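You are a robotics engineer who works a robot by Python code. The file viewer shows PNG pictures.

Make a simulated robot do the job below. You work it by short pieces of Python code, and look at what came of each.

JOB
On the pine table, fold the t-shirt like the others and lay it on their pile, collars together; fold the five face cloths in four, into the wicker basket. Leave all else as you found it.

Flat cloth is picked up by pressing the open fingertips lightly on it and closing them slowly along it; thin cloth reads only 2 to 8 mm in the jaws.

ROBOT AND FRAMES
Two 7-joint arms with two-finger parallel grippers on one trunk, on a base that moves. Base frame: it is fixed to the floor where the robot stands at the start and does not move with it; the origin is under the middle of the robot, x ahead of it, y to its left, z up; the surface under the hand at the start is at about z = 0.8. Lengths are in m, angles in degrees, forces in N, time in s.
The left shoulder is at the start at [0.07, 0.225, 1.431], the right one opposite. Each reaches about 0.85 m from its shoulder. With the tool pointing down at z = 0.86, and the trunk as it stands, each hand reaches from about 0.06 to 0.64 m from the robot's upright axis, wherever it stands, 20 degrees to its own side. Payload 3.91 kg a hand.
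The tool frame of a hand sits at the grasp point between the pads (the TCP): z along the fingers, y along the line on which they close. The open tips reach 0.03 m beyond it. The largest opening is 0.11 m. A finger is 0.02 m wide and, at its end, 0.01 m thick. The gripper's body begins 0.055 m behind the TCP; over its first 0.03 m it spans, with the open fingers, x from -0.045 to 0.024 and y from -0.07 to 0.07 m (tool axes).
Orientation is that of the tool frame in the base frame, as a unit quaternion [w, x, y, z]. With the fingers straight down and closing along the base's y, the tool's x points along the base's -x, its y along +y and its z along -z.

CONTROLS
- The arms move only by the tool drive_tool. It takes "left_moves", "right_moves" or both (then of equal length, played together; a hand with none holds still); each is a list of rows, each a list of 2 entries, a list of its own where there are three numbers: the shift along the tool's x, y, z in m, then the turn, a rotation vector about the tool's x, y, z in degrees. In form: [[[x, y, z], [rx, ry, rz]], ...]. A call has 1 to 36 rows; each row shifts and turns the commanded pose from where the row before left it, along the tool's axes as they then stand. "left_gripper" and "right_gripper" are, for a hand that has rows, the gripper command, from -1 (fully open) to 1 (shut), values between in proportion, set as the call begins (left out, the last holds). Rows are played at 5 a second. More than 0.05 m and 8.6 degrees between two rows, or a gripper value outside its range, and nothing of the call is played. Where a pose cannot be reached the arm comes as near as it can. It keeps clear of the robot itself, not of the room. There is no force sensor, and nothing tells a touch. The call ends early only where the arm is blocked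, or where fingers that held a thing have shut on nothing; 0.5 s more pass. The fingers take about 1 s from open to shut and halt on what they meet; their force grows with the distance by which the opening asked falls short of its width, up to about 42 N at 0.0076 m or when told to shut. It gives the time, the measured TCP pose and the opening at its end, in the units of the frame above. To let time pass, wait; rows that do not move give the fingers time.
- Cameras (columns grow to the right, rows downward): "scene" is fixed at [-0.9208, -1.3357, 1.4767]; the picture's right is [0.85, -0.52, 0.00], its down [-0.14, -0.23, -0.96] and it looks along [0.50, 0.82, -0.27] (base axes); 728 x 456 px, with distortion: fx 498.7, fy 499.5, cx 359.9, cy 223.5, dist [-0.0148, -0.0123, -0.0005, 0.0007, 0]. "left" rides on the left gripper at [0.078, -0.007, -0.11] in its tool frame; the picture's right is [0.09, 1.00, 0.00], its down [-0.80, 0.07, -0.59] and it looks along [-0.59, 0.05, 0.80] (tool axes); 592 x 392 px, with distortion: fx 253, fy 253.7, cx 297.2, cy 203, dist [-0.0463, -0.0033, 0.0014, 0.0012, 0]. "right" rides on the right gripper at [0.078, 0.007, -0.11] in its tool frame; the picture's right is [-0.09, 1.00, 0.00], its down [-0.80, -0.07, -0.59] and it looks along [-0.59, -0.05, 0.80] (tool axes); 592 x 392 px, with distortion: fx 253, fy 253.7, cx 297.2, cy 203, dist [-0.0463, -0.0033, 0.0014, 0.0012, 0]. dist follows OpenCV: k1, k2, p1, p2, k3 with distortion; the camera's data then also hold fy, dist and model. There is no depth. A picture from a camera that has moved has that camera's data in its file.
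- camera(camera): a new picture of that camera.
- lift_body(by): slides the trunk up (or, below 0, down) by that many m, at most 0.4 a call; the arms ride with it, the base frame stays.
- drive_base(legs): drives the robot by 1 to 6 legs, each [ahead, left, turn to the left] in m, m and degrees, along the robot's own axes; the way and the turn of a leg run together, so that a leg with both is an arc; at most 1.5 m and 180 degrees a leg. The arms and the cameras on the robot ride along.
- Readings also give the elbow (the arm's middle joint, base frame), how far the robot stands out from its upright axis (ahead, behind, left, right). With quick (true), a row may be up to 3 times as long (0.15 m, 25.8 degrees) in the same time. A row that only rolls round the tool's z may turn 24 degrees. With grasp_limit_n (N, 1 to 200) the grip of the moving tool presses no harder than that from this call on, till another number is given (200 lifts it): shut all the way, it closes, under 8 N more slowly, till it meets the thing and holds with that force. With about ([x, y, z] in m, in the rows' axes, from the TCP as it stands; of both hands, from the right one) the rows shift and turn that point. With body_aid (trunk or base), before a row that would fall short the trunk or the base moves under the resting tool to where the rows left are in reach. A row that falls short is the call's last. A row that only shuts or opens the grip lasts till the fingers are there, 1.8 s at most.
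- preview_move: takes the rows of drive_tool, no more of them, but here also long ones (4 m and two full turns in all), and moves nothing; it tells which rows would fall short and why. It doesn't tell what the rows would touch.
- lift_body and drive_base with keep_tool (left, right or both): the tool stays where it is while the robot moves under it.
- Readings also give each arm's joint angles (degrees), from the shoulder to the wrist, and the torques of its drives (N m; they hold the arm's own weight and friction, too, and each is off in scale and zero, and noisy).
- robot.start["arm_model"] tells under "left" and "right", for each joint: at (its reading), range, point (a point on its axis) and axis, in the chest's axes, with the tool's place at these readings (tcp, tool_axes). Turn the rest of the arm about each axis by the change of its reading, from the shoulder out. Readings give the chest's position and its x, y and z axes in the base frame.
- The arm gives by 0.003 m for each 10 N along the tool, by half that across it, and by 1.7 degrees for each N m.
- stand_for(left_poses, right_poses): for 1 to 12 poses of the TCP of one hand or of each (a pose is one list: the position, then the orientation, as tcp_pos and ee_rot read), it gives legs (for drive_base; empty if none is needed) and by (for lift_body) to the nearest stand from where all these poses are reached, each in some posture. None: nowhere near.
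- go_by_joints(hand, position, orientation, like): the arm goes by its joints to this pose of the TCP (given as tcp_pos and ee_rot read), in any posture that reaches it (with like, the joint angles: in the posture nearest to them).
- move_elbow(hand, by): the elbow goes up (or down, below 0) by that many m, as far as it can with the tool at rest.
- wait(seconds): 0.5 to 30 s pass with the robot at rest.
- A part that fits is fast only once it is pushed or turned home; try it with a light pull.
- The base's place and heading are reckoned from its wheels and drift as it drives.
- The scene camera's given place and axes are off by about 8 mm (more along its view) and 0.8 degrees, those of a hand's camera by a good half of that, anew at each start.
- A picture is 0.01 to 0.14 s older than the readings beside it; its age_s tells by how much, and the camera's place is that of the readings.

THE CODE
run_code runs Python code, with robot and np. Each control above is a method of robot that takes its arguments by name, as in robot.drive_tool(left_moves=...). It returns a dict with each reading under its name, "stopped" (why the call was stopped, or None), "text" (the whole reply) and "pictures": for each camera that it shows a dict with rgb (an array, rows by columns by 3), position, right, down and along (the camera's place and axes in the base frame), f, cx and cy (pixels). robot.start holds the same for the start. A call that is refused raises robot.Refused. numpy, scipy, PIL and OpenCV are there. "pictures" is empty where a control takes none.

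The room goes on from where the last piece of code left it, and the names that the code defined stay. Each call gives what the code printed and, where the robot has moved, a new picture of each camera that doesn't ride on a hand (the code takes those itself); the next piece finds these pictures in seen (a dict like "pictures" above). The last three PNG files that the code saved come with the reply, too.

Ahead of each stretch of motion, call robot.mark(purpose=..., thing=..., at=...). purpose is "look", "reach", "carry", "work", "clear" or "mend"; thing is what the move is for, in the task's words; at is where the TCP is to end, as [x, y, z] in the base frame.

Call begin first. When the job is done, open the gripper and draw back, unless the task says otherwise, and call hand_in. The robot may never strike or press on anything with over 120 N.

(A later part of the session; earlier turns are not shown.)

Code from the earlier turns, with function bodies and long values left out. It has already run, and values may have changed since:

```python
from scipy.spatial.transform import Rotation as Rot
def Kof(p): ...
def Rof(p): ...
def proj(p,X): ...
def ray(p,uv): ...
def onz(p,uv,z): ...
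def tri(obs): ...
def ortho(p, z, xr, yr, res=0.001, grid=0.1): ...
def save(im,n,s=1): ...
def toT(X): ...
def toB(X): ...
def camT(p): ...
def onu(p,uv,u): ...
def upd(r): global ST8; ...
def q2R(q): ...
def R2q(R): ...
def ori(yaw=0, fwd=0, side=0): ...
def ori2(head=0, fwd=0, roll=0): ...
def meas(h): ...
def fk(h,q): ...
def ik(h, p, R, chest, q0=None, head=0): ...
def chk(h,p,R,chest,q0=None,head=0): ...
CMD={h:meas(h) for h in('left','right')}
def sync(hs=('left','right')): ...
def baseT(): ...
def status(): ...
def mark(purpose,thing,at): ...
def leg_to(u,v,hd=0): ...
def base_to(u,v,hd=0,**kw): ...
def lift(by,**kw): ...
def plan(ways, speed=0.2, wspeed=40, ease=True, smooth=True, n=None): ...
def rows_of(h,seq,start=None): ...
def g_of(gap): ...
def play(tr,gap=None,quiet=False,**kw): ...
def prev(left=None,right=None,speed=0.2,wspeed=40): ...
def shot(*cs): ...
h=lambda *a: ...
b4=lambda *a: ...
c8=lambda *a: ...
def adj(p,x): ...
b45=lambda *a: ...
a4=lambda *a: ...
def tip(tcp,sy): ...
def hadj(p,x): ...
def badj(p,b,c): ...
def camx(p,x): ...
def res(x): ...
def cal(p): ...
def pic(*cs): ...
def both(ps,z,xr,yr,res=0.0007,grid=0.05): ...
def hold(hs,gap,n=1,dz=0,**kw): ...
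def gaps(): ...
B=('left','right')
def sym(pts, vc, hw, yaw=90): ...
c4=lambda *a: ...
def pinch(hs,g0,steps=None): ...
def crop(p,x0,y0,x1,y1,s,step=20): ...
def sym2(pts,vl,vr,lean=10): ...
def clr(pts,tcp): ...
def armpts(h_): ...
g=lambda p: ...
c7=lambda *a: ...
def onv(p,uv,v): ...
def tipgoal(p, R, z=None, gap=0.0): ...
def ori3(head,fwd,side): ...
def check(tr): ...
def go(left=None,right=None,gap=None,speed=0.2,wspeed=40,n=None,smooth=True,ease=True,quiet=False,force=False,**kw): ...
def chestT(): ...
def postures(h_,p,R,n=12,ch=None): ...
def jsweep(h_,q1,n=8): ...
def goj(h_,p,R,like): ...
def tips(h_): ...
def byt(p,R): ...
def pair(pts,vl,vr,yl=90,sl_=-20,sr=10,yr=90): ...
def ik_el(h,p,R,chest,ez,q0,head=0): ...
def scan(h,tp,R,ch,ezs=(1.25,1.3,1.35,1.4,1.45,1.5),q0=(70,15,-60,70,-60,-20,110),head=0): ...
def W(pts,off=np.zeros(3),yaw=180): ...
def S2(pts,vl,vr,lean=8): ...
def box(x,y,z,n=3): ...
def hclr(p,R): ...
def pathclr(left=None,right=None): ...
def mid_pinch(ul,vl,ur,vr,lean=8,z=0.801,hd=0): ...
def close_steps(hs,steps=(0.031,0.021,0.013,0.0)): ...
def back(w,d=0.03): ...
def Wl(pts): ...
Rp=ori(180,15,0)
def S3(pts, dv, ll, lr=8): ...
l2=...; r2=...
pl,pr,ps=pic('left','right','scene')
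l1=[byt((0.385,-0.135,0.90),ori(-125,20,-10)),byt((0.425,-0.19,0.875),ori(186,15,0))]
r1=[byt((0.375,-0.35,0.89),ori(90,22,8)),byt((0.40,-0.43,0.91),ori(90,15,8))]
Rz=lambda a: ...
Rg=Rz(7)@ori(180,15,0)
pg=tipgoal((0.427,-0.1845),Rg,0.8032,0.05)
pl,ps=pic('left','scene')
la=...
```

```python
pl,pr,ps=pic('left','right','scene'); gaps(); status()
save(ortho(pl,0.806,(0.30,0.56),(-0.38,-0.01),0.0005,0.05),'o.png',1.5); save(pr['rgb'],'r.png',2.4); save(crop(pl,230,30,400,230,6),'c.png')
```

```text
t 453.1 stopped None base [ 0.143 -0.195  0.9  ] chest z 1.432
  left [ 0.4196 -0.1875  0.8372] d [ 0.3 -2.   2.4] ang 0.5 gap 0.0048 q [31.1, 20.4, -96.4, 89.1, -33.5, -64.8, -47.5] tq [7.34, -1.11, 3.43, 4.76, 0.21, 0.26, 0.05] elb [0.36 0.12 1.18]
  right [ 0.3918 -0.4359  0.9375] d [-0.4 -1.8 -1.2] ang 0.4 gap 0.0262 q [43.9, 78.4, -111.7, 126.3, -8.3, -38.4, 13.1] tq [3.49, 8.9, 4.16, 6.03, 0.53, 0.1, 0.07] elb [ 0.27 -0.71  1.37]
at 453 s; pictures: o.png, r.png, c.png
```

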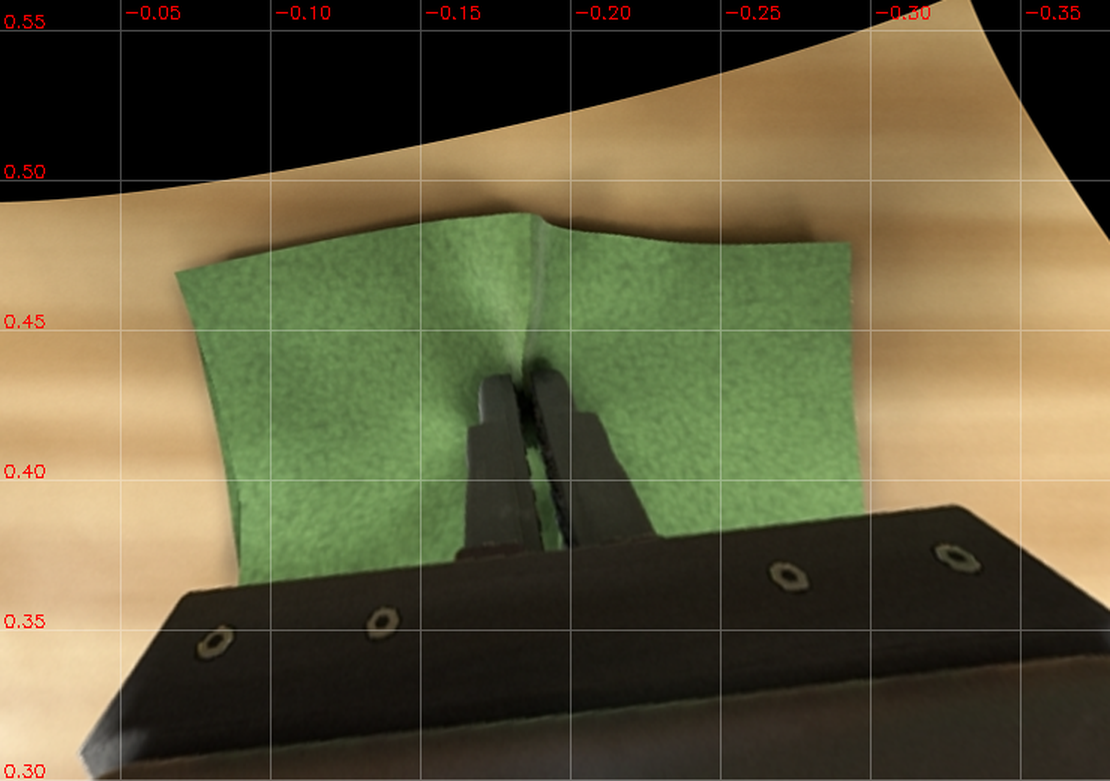

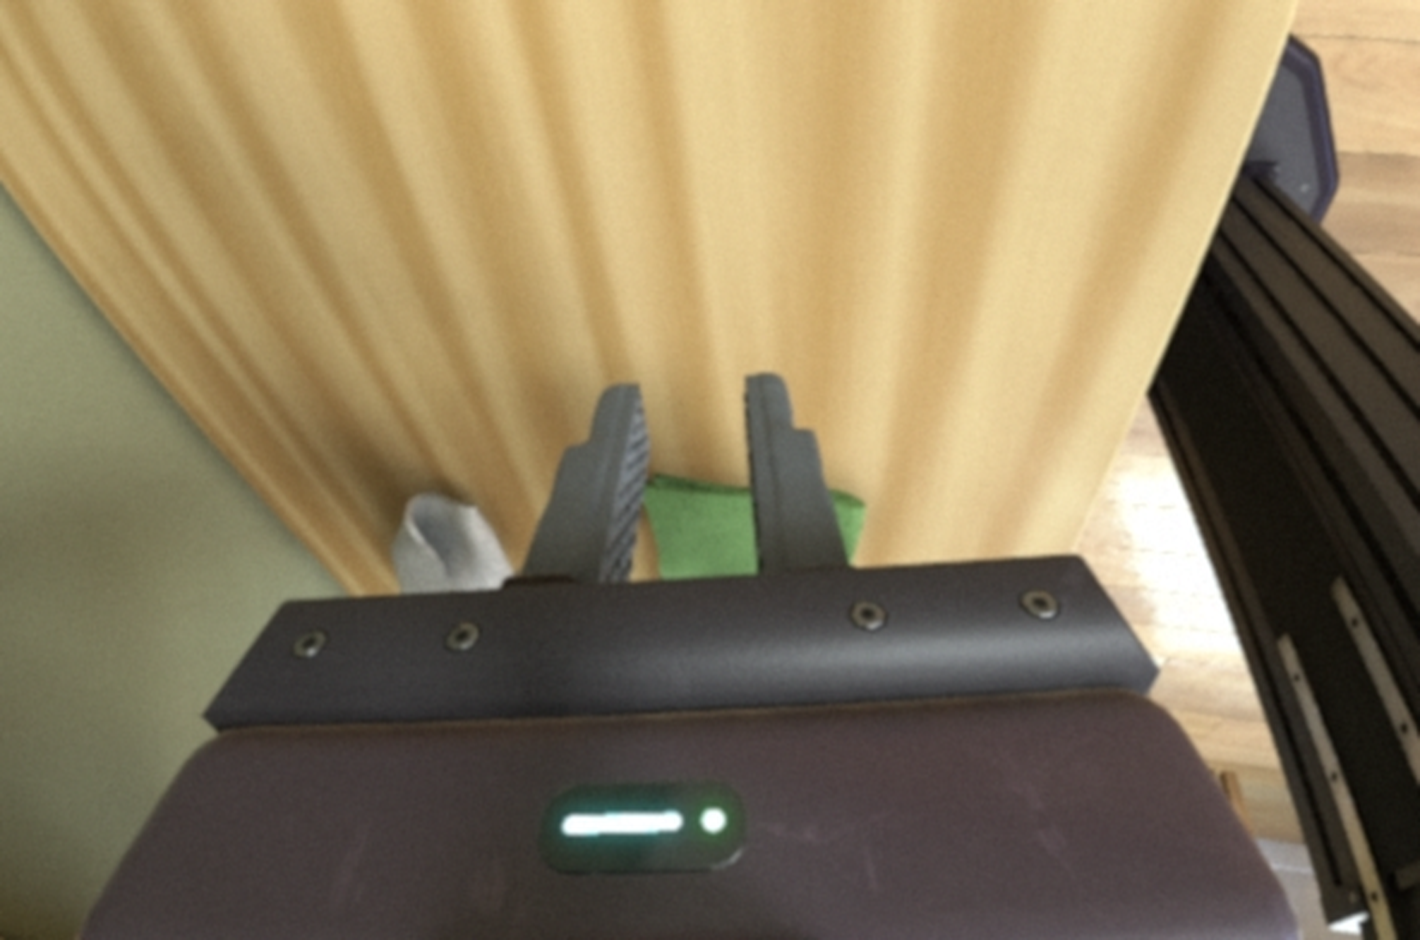

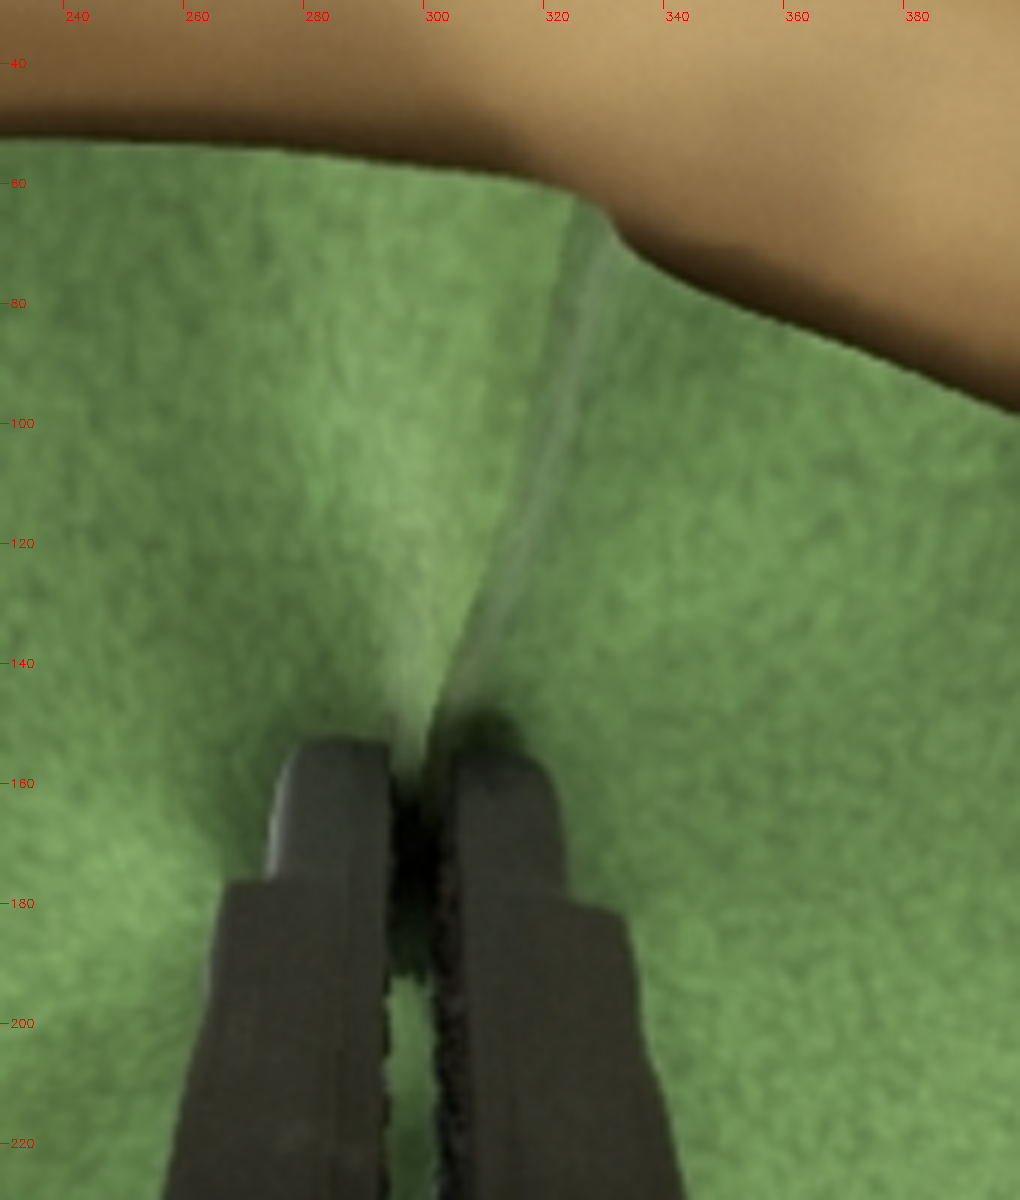

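```python
mark('mend','green face cloth',pg)
for g in (0.02,0.036,0.056): hold(['left'],g)
status()
pl,ps=pic('left','scene'); save(ortho(pl,0.806,(0.30,0.56),(-0.38,-0.01),0.0005,0.05),'o.png',1.5); save(crop(ps,470,255,580,330,10),'s.png')
```

```text
t 455.9 stopped None base [ 0.143 -0.195  0.9  ] chest z 1.432
  left [ 0.4199 -0.188   0.8372] d [ 0.6 -2.5  2.4] ang 0.3 gap 0.0552 q [30.9, 20.3, -95.8, 88.9, -34.1, -64.8, -47.4] tq [7.24, -0.76, 3.65, 4.9, 0.17, 0.22, 0.02] elb [0.36 0.12 1.18]
  right [ 0.3918 -0.4358  0.9375] d [-0.4 -1.8 -1.2] ang 0.4 gap 0.0262 q [43.9, 78.4, -111.7, 126.3, -8.3, -38.4, 13.1] tq [3.24, 8.9, 4.12, 6.01, 0.57, 0.15, 0.03] elb [ 0.27 -0.71  1.37]
at 456 s; pictures: scene, o.png, s.png
```

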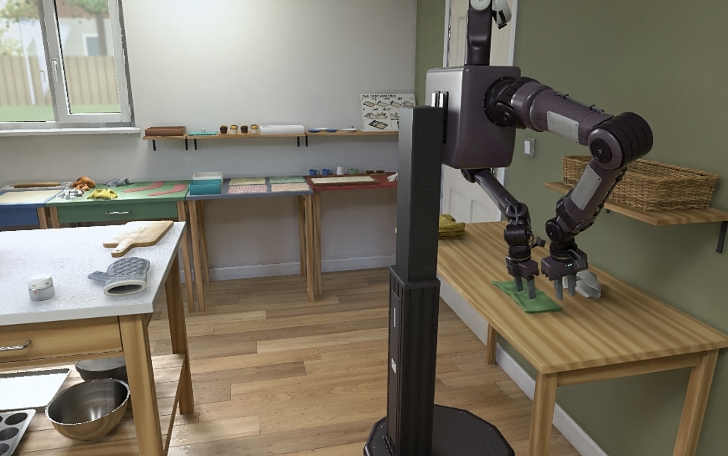

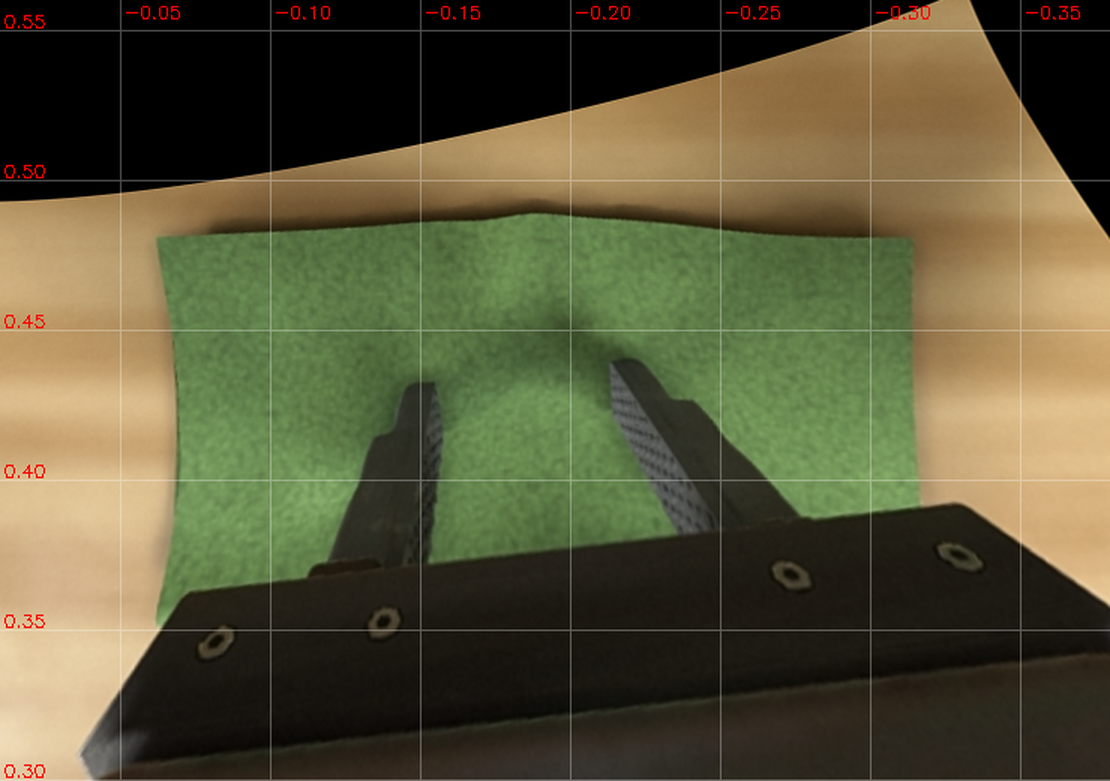

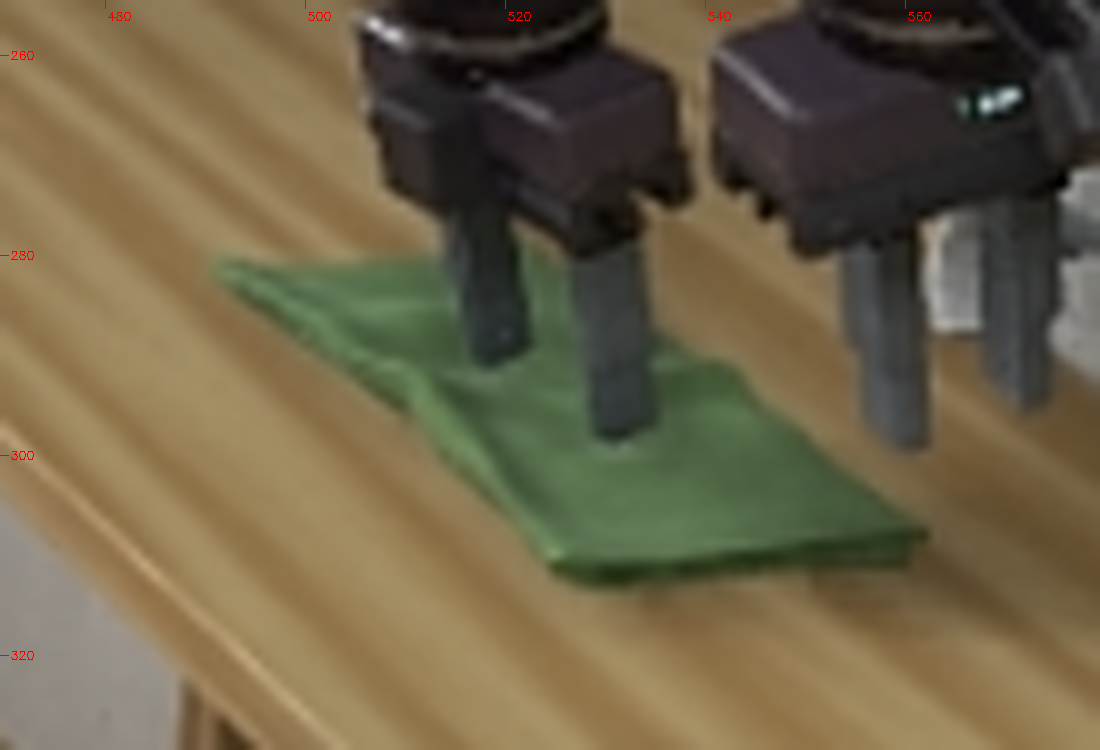

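```python
pg=tipgoal((0.427,-0.188),Rp,0.802,0.06)
go(left=[(CMD['left'][0]+[0,0,0.018],Rg)],speed=0.08,quiet=True)
go(left=[(pg+[0,0,0.018],Rp),(pg,Rp)],gap=0.061,speed=0.05)
pl=pic('left'); save(ortho(pl,0.806,(0.30,0.56),(-0.38,-0.01),0.0005,0.05),'o0.png',1.2)
for g in (0.05,0.039,0.028,0.018):
    hold(['left'],g)
hold(['left'],0.0); status()
pl,ps=pic('left','scene'); save(ortho(pl,0.806,(0.30,0.56),(-0.38,-0.01),0.0005,0.05),'o.png',1.2); save(crop(ps,470,255,580,330,10),'s.png')
```

```text
t 457.7 stopped None base [ 0.143 -0.195  0.9  ] chest z 1.4323
  left [ 0.4187 -0.1906  0.8371] d [-0.5 -2.6  3.5] ang 0.5 gap 0.0612 q [34.0, 20.2, -100.1, 89.4, -32.8, -62.3, -51.3] tq [6.78, -0.99, 3.76, 4.37, 0.1, 0.43, 0.03] elb [0.37 0.12 1.19]
  right [ 0.3913 -0.4358  0.9377] d [-1.  -1.7 -1. ] ang 0.4 gap 0.0262 q [43.9, 78.4, -111.7, 126.2, -8.2, -38.4, 13.0] tq [3.34, 8.02, 4.19, 5.87, 0.43, 0.19, 0.07] elb [ 0.27 -0.71  1.37]
t 462.0 stopped None base [ 0.143 -0.195  0.9  ] chest z 1.432
  left [ 0.419  -0.1916  0.8373] d [-0.2 -3.6  3.7] ang 0.6 gap 0.0092 q [34.1, 20.4, -100.1, 89.7, -32.7, -61.7, -51.5] tq [6.86, 0.15, 3.03, 4.36, -0.02, 0.25, 0.02] elb [0.37 0.12 1.19]
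  right [ 0.3919 -0.436   0.9375] d [-0.4 -1.9 -1.2] ang 0.4 gap 0.0262 q [43.9, 78.4, -111.7, 126.3, -8.3, -38.4, 13.1] tq [3.19, 8.58, 3.99, 6.21, 0.56, 0.08, -0.01] elb [ 0.27 -0.71  1.37]
at 462 s; pictures: scene, o0.png, o.png, s.png
```

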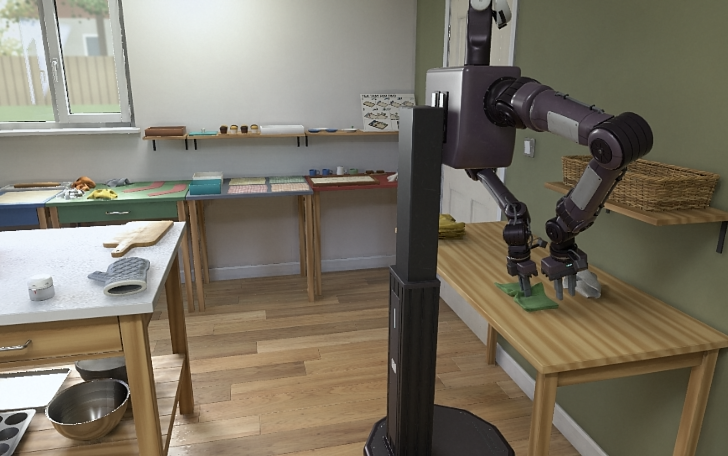

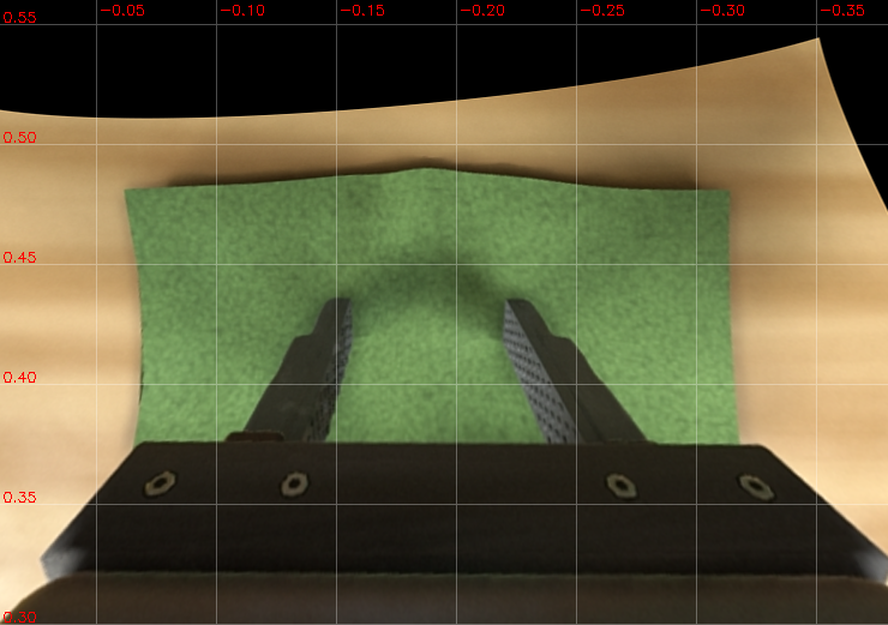

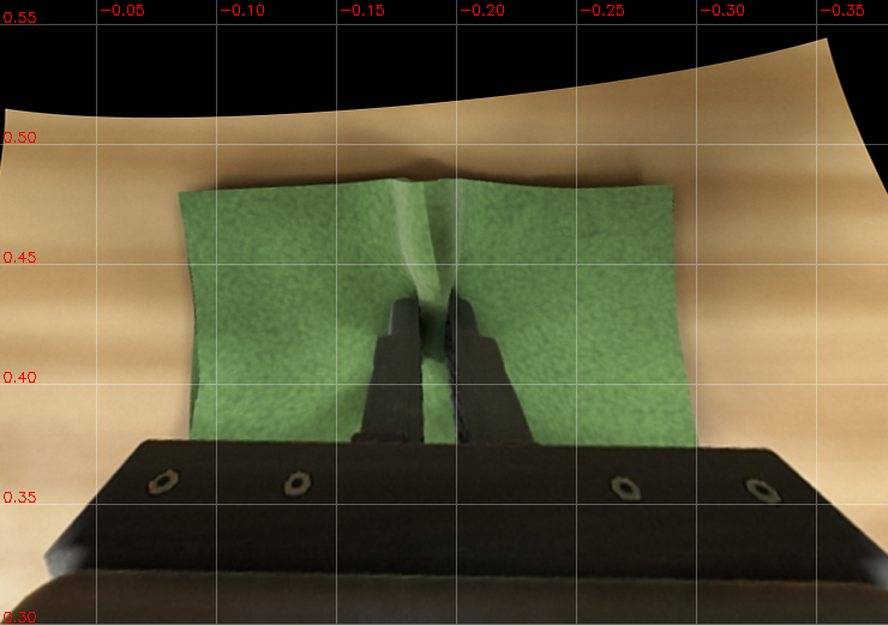

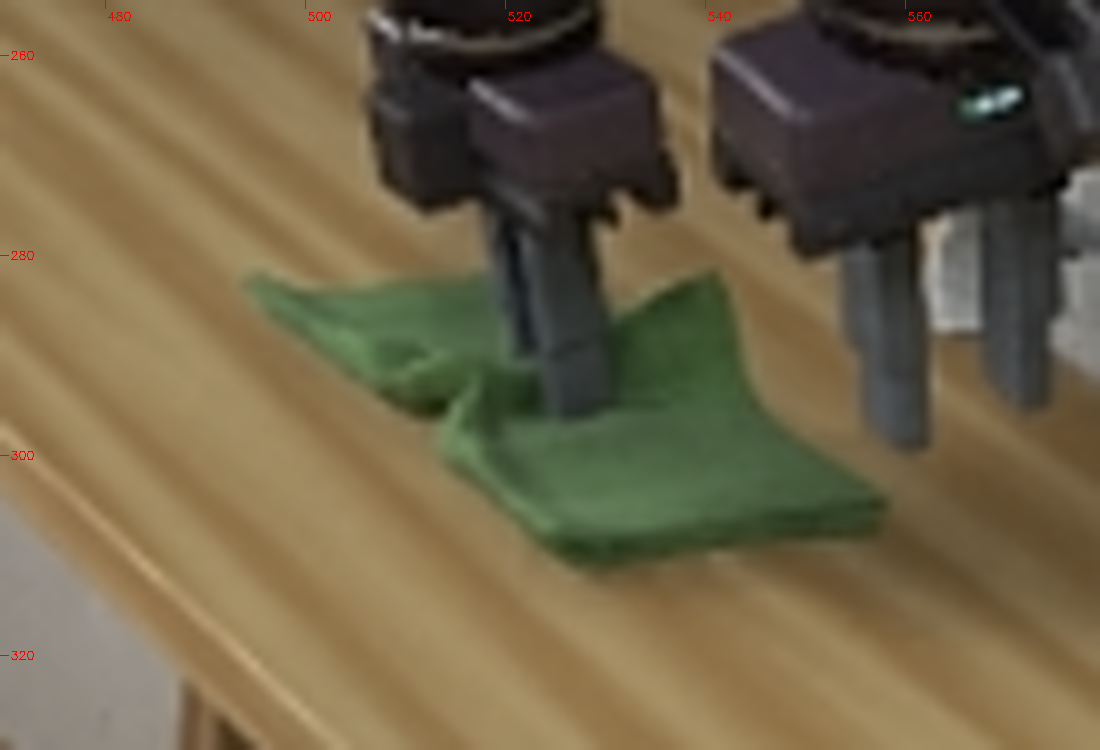

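```python
mark('carry','green face cloth',(0.72,-0.27,1.22))
la=Wl([((0.427,-0.19,0.885),15,-3),((0.447,-0.22,0.98),15,-16),((0.47,-0.255,1.15),15,-16),((0.505,-0.29,1.375),20,-19)])
go(left=la,speed=0.17)
lc=Wl([((0.60,-0.335,1.40),24,-25),((0.715,-0.375,1.385),19,-28)])
pathclr(lc)
go(left=lc,speed=0.18)
pl,ps=pic('left','scene'); save(pl['rgb'],'l.png',2); save(crop(ps,600,80,728,200,8),'s.png')
```

```text
t 466.3 stopped None base [ 0.143 -0.195  0.9  ] chest z 1.4322
  left [ 0.4927 -0.2828  1.4022] d [-2.1 -1.9  0.5] ang 0.2 gap 0.0079 q [135.4, 14.8, -86.4, 117.6, -68.8, 19.8, 27.4] tq [10.64, 3.64, 6.71, -6.2, 0.48, -0.53, 0.01] elb [0.42 0.09 1.64]
  right [ 0.3918 -0.436   0.9376] d [-0.5 -2.  -1.1] ang 0.4 gap 0.0262 q [43.9, 78.4, -111.8, 126.3, -8.2, -38.5, 13.0] tq [3.17, 7.98, 3.69, 5.95, 0.58, 0.19, 0.06] elb [ 0.27 -0.71  1.37]
left hand clr 0.075 at 6/7 arm clr 0.329 at 6 end q [ 125.   -2. -103.   68.  -55.   25.   -1.]
t 469.1 stopped None base [ 0.143 -0.195  0.9  ] chest z 1.432
  left [ 0.7031 -0.3641  1.4113] d [-2.2 -2.4  1.3] ang 0.3 gap 0.0079 q [124.9, -1.7, -101.9, 69.4, -55.8, 24.0, -0.7] tq [17.26, 4.87, 7.56, -5.55, 1.22, -0.21, 0.04] elb [0.46 0.   1.6 ]
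  right [ 0.3913 -0.4355  0.9376] d [-0.9 -1.5 -1.1] ang 0.4 gap 0.0262 q [43.8, 78.5, -111.9, 126.5, -7.9, -38.7, 12.8] tq [3.72, 8.66, 4.23, 5.84, 0.43, 0.18, 0.08] elb [ 0.27 -0.71  1.37]
at 469 s; pictures: scene, l.png, s.png
```

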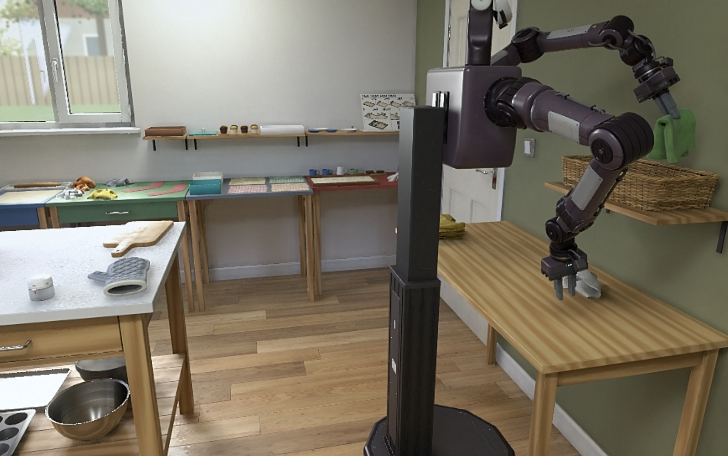

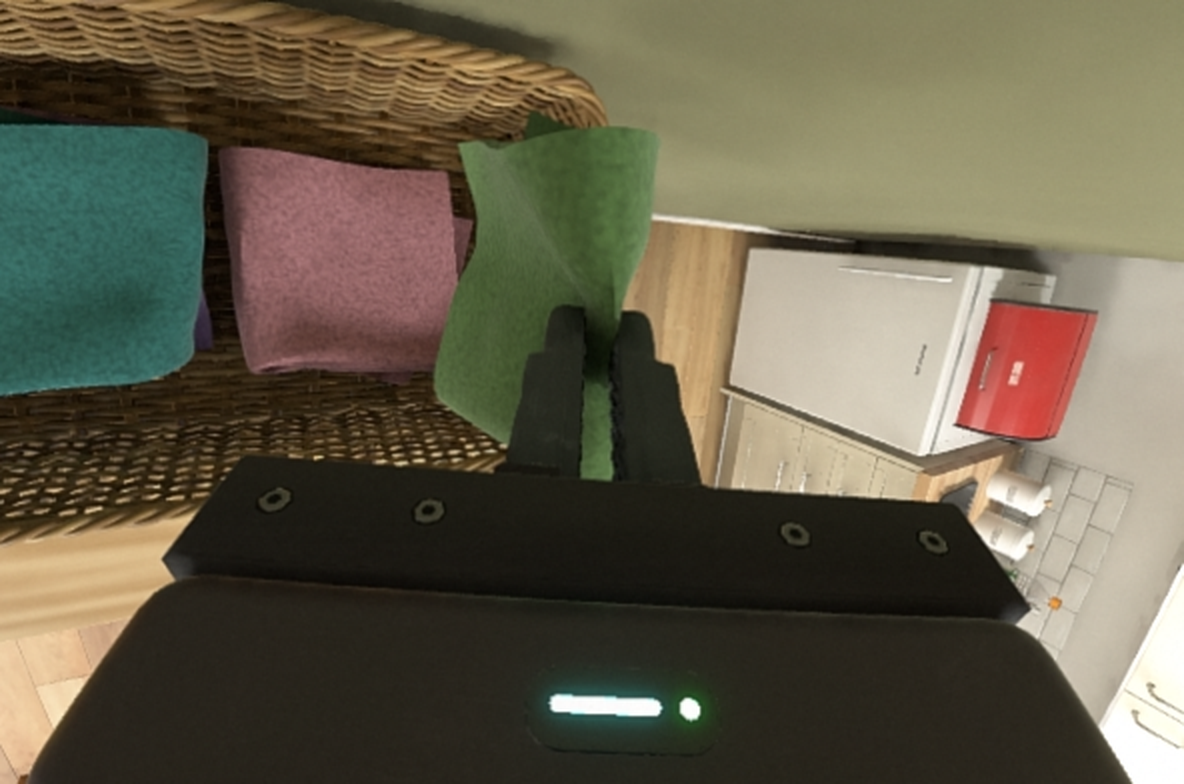

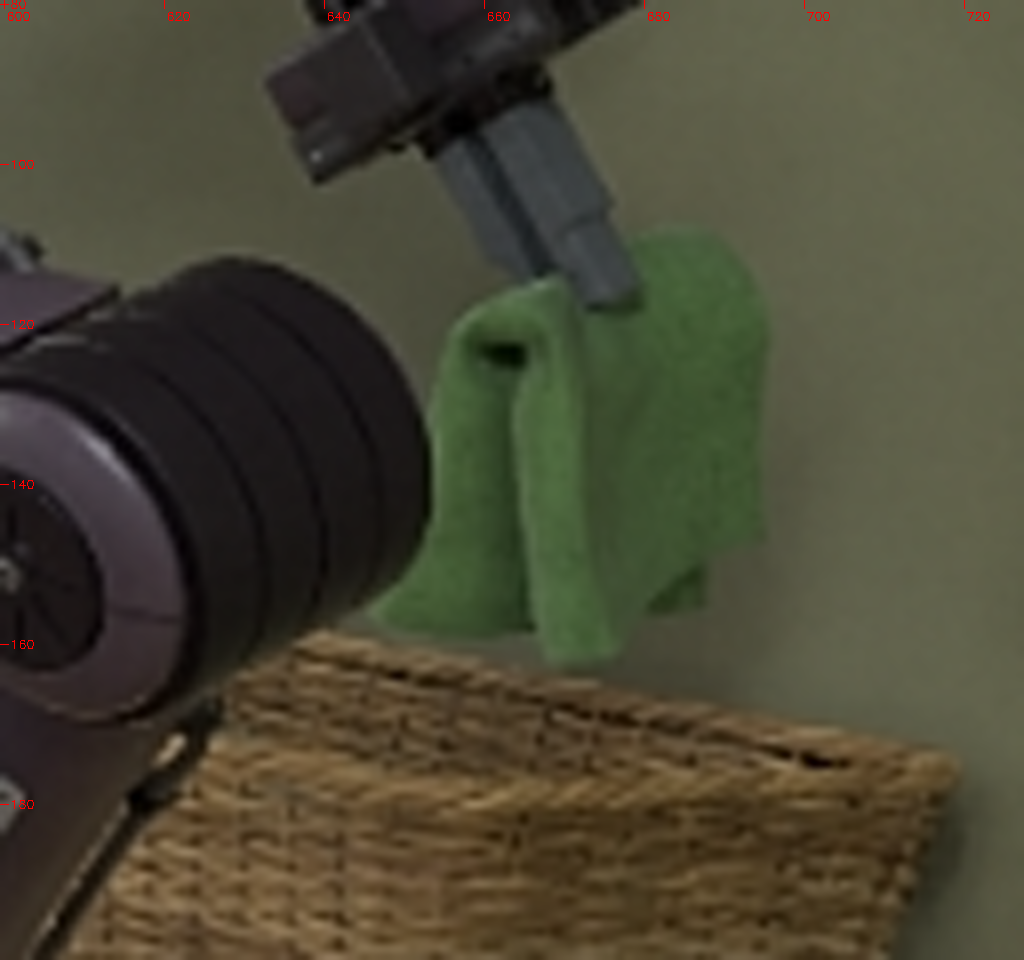

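```python
w1=Wl([((0.715,-0.38,1.33),16,-28),((0.715,-0.402,1.287),15,-27)])
w2=Wl([((0.715,-0.397,1.271),15,-27),((0.715,-0.365,1.257),15,-29),((0.715,-0.324,1.237),15,-32)])
w3=Wl([((0.715,-0.30,1.215),15,-35),((0.715,-0.286,1.192),15,-37)])
prev(left=w1+w2+w3); pathclr(w1+w2+w3)
go(left=w1,speed=0.12,quiet=True)
pl=pic('left'); save(pl['rgb'],'l0.png',2)
go(left=w2,speed=0.07)
pl=pic('left'); save(pl['rgb'],'l.png',2)
```

```text
7 rows; every row is in reach
left hand clr 0.021 at 7/8 arm clr 0.122 at 7 end q [ 103.   21. -111.   90.  -34.    8.  -10.]
t 473.6 stopped None base [ 0.143 -0.195  0.9  ] chest z 1.4318
  left [ 0.7045 -0.311   1.2626] d [-2.7 -2.4  1. ] ang 0.3 gap 0.0079 q [109.5, 11.7, -107.6, 85.4, -42.8, 11.1, -4.0] tq [19.05, 1.66, 9.76, -3.4, 1.37, -0.14, 0.05] elb [0.49 0.08 1.53]
  right [ 0.3921 -0.4356  0.9376] d [-0.2 -1.6 -1.1] ang 0.4 gap 0.0262 q [43.8, 78.6, -111.8, 126.5, -7.9, -38.5, 12.8] tq [3.22, 9.32, 3.94, 5.92, 0.58, 0.19, -0.03] elb [ 0.27 -0.71  1.37]
at 474 s; pictures: scene, l0.png, l.png
```

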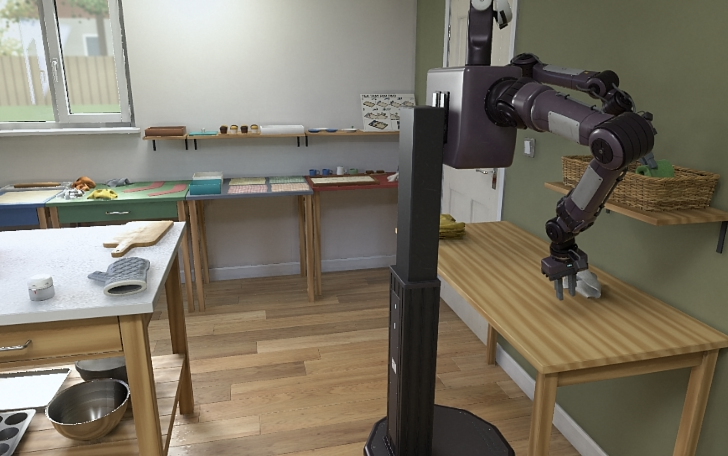

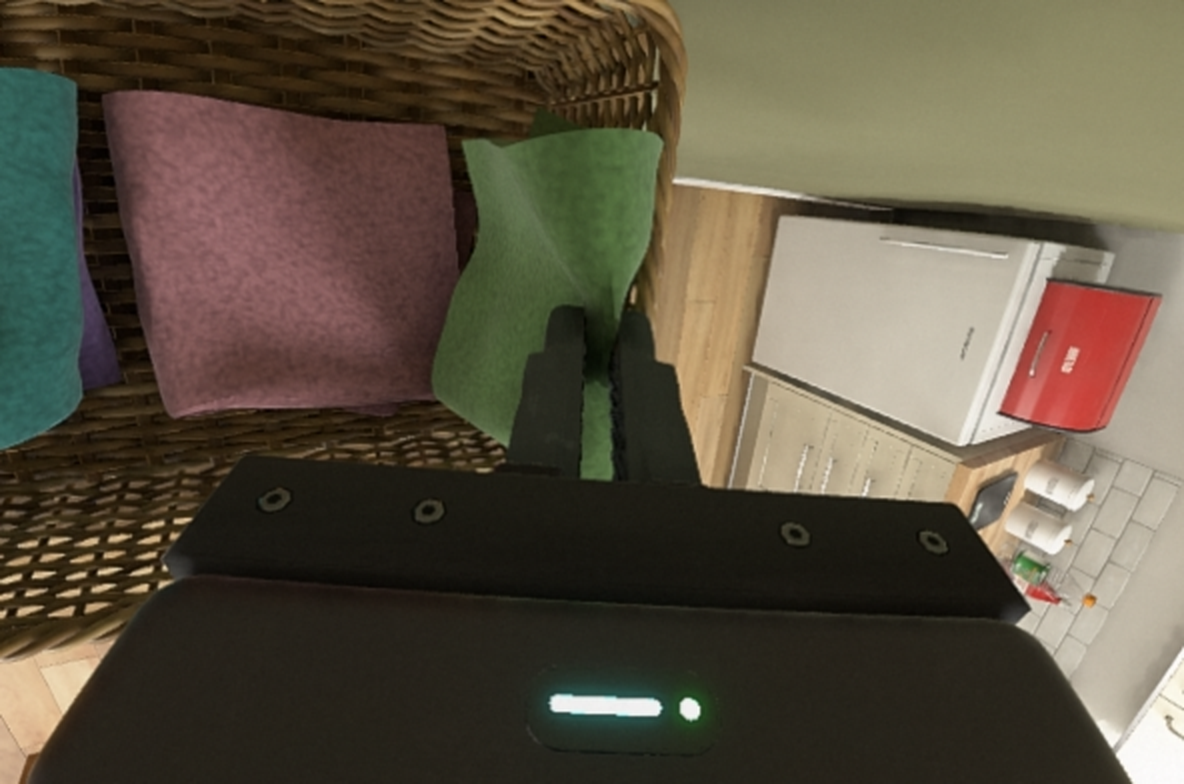

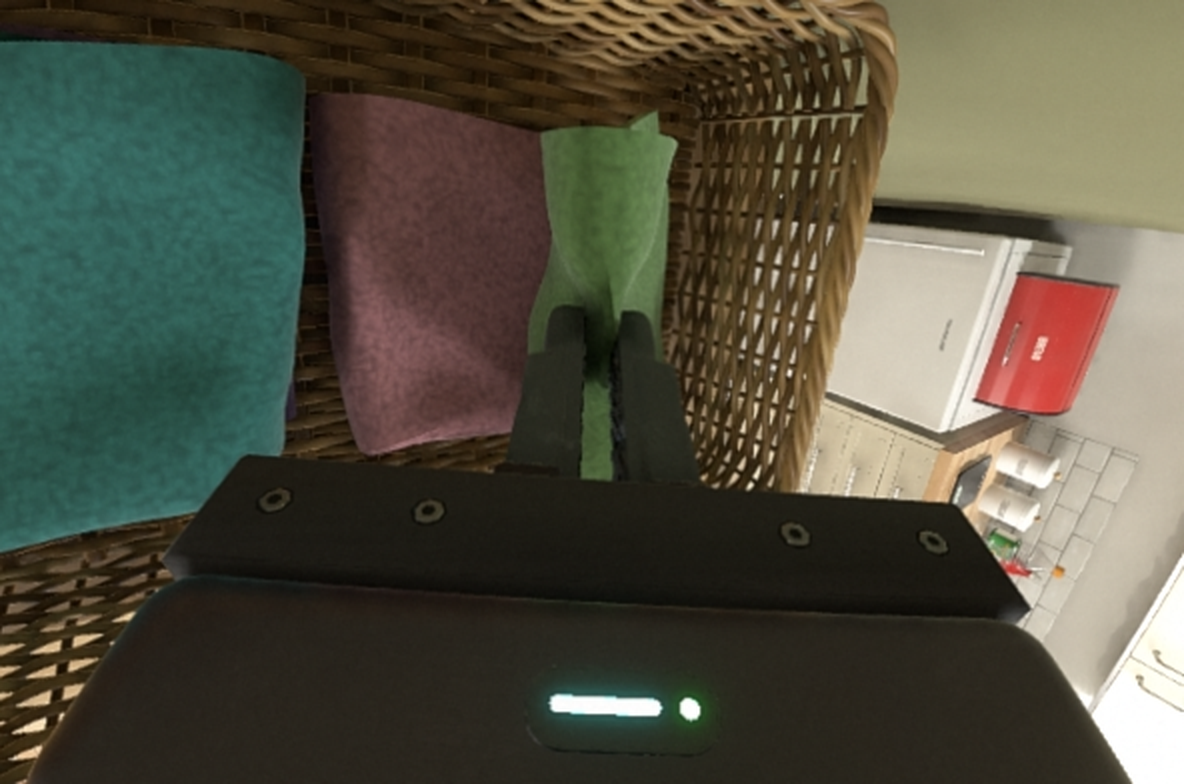

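```python
w3=Wl([((0.715,-0.298,1.215),15,-34),((0.715,-0.283,1.192),15,-35)])
go(left=w3,speed=0.07,quiet=True)
pl=pic('left'); save(pl['rgb'],'l0.png',2)
mark('clear','green face cloth',(0.70,-0.22,1.32))
hold(['left'],0.028)
p,R=CMD['left']; ax=R[:,2]
go(left=[(p-0.038*ax+[0,0.007,0],R),byt((0.70,-0.25,1.295),ori(180,16,-26))],speed=0.1)
pl=pic('left'); save(pl['rgb'],'l.png',2); save(ortho(pl,1.185,(0.58,0.85),(-0.5,-0.08),0.0004,0.05),'o.png'); pg2=pl
```

```text
t 478.9 stopped None base [ 0.143 -0.195  0.9  ] chest z 1.4317
  left [ 0.6901 -0.2395  1.3221] d [-1.6 -2.1  1.2] ang 0.3 gap 0.0279 q [120.1, 21.0, -107.5, 94.2, -50.9, 16.9, -4.4] tq [17.14, 2.07, 9.05, -4.27, 1.11, -0.09, -0.04] elb [0.46 0.12 1.57]
  right [ 0.392  -0.4359  0.9375] d [-0.3 -1.9 -1.2] ang 0.4 gap 0.0262 q [43.9, 78.6, -111.8, 126.5, -8.0, -38.5, 12.8] tq [3.0, 9.03, 4.21, 5.95, 0.51, 0.13, 0.04] elb [ 0.27 -0.71  1.37]
at 479 s; pictures: scene, l0.png, l.png, o.png
```

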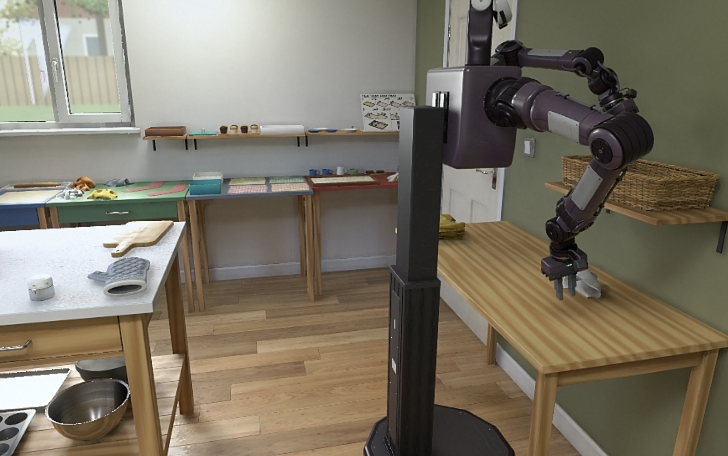

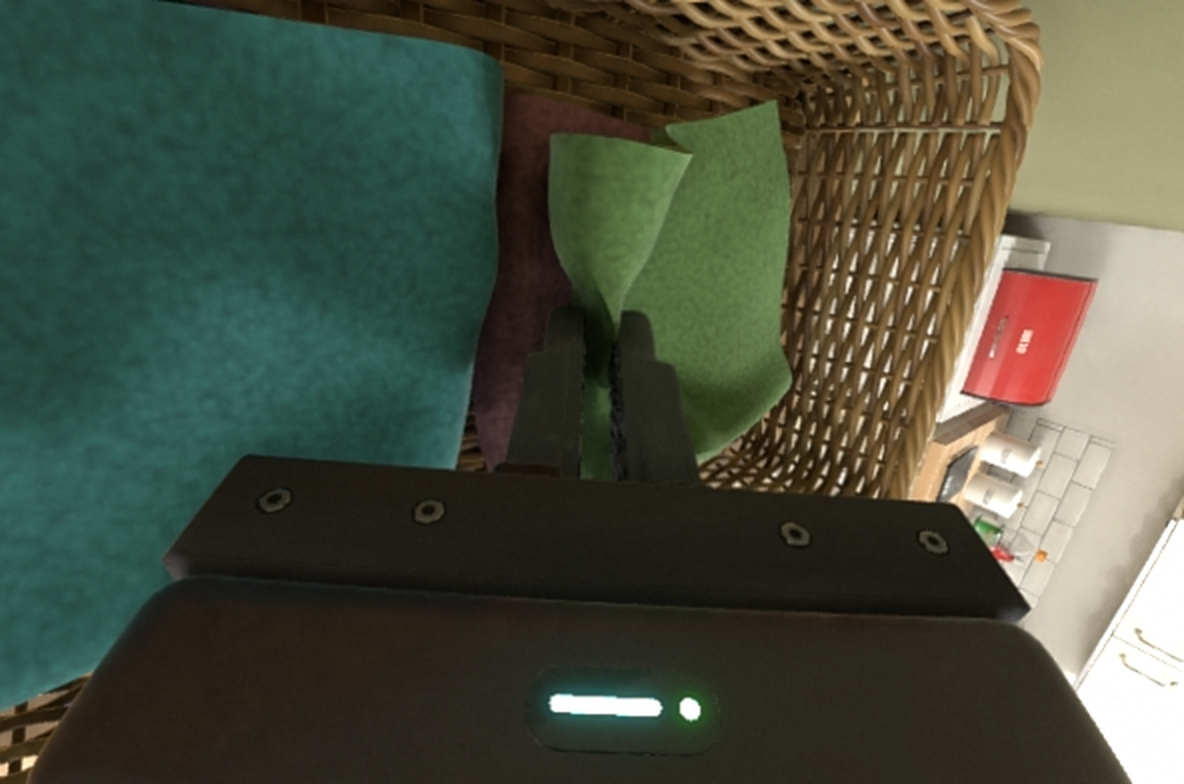

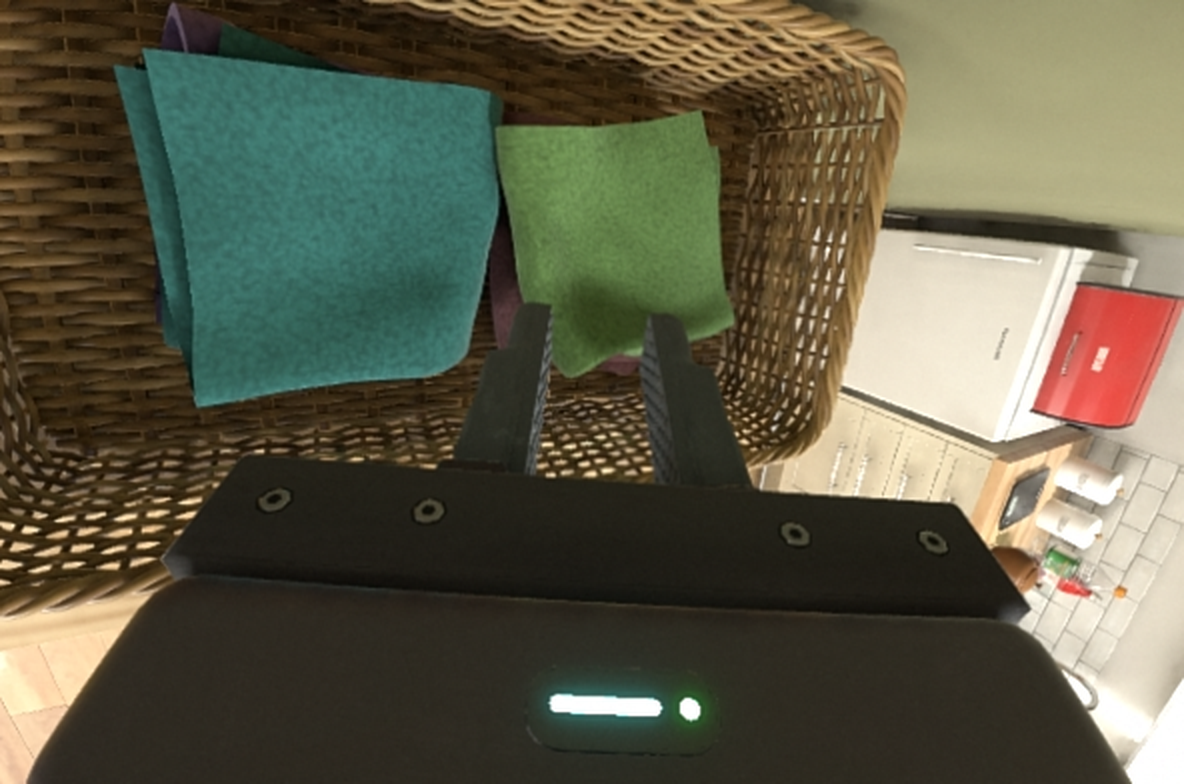

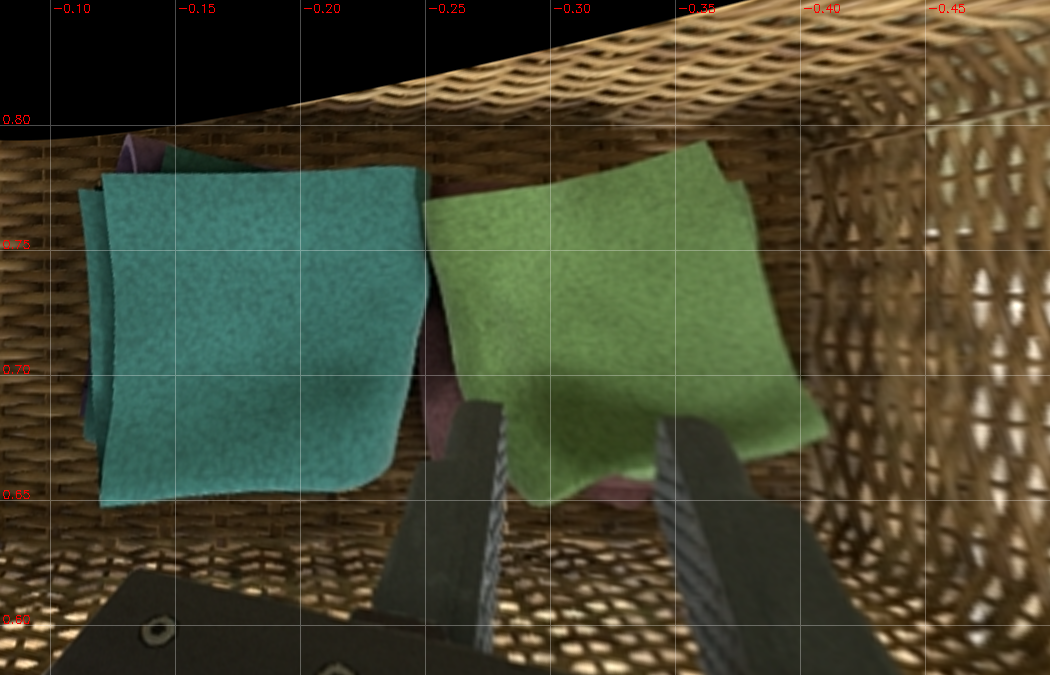

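```python
L0=[byt((0.58,-0.205,1.31),ori(200,12,-18)),byt((0.48,-0.15,1.20),ori(235,8,-10)),byt((0.48,-0.11,1.03),ori(262,14,-10)),byt((0.545,-0.085,0.91),ori(-90,32,-10))]
R0_=[CMD['right'],byt((0.42,-0.41,0.91),ori(90,18,8)),byt((0.48,-0.36,0.91),ori(90,25,9)),byt((0.545,-0.315,0.90),ori(90,32,10))]
prev(left=L0,right=R0_); pathclr(L0,R0_)
```

```text
16 rows; every row is in reach
left hand clr 0.053 at 11/17 arm clr 0.143 at 15 end q [  80.   30. -144.  111.   -5.  -50.   54.]
right hand clr 0.075 at 15/17 arm clr 0.159 at 15 end q [  45.   51. -106.  110.    2.  -51.   14.]
at 479 s; pictures: scene
```

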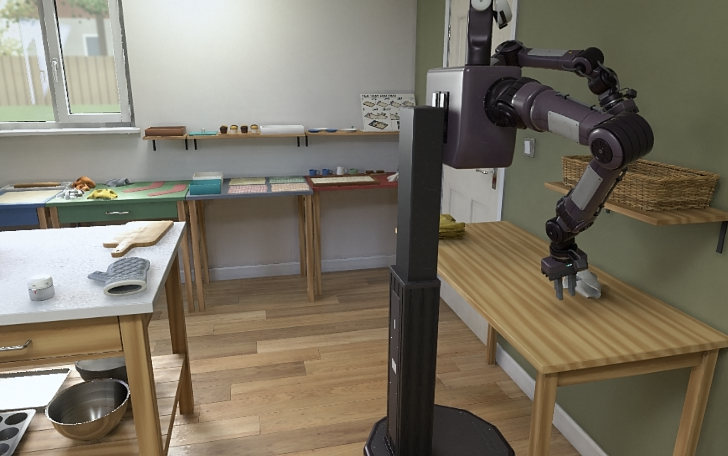

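```python
mark('reach','white face cloth',(0.60,-0.2,0.85))
go(left=L0,right=R0_,gap=0.04,speed=0.2)
print(clr(*armpts('right')),clr(*armpts('left')))
pl,pr,ps=pic('left','right','scene'); wl1,wr1=pl,pr
save(crop(pl,260,0,520,220,5),'l.png'); save(crop(pr,100,20,340,240,5),'r.png')
a=ortho(pl,0.815,(0.54,0.84),(-0.34,0.0),0.0005,0.05); b=ortho(pr,0.815,(0.54,0.84),(-0.34,0.0),0.0005,0.05)
save(np.concatenate([a,b],1),'o.png')
```

```text
t 483.2 stopped None base [ 0.143 -0.195  0.9  ] chest z 1.4311
  left [ 0.5287 -0.0821  0.9351] d [-0.4 -1.5  0. ] ang 0.2 gap 0.04 q [66.0, 42.3, -127.2, 111.7, -2.8, -52.0, 34.0] tq [11.64, 1.52, 6.26, 4.55, 1.01, -0.16, 0.01] elb [0.42 0.22 1.33]
  right [ 0.5295 -0.3215  0.9243] d [ 0.4 -2.1 -0.8] ang 0.1 gap 0.04 q [46.6, 51.3, -108.1, 110.8, 3.1, -50.1, 14.7] tq [6.79, 4.59, 6.09, 6.26, 1.08, 0.1, 0.01] elb [ 0.36 -0.64  1.29]
[0.172 0.161 0.148 0.148] [0.156 0.156 0.144 0.143]
at 483 s; pictures: scene, l.png, r.png, o.png
```

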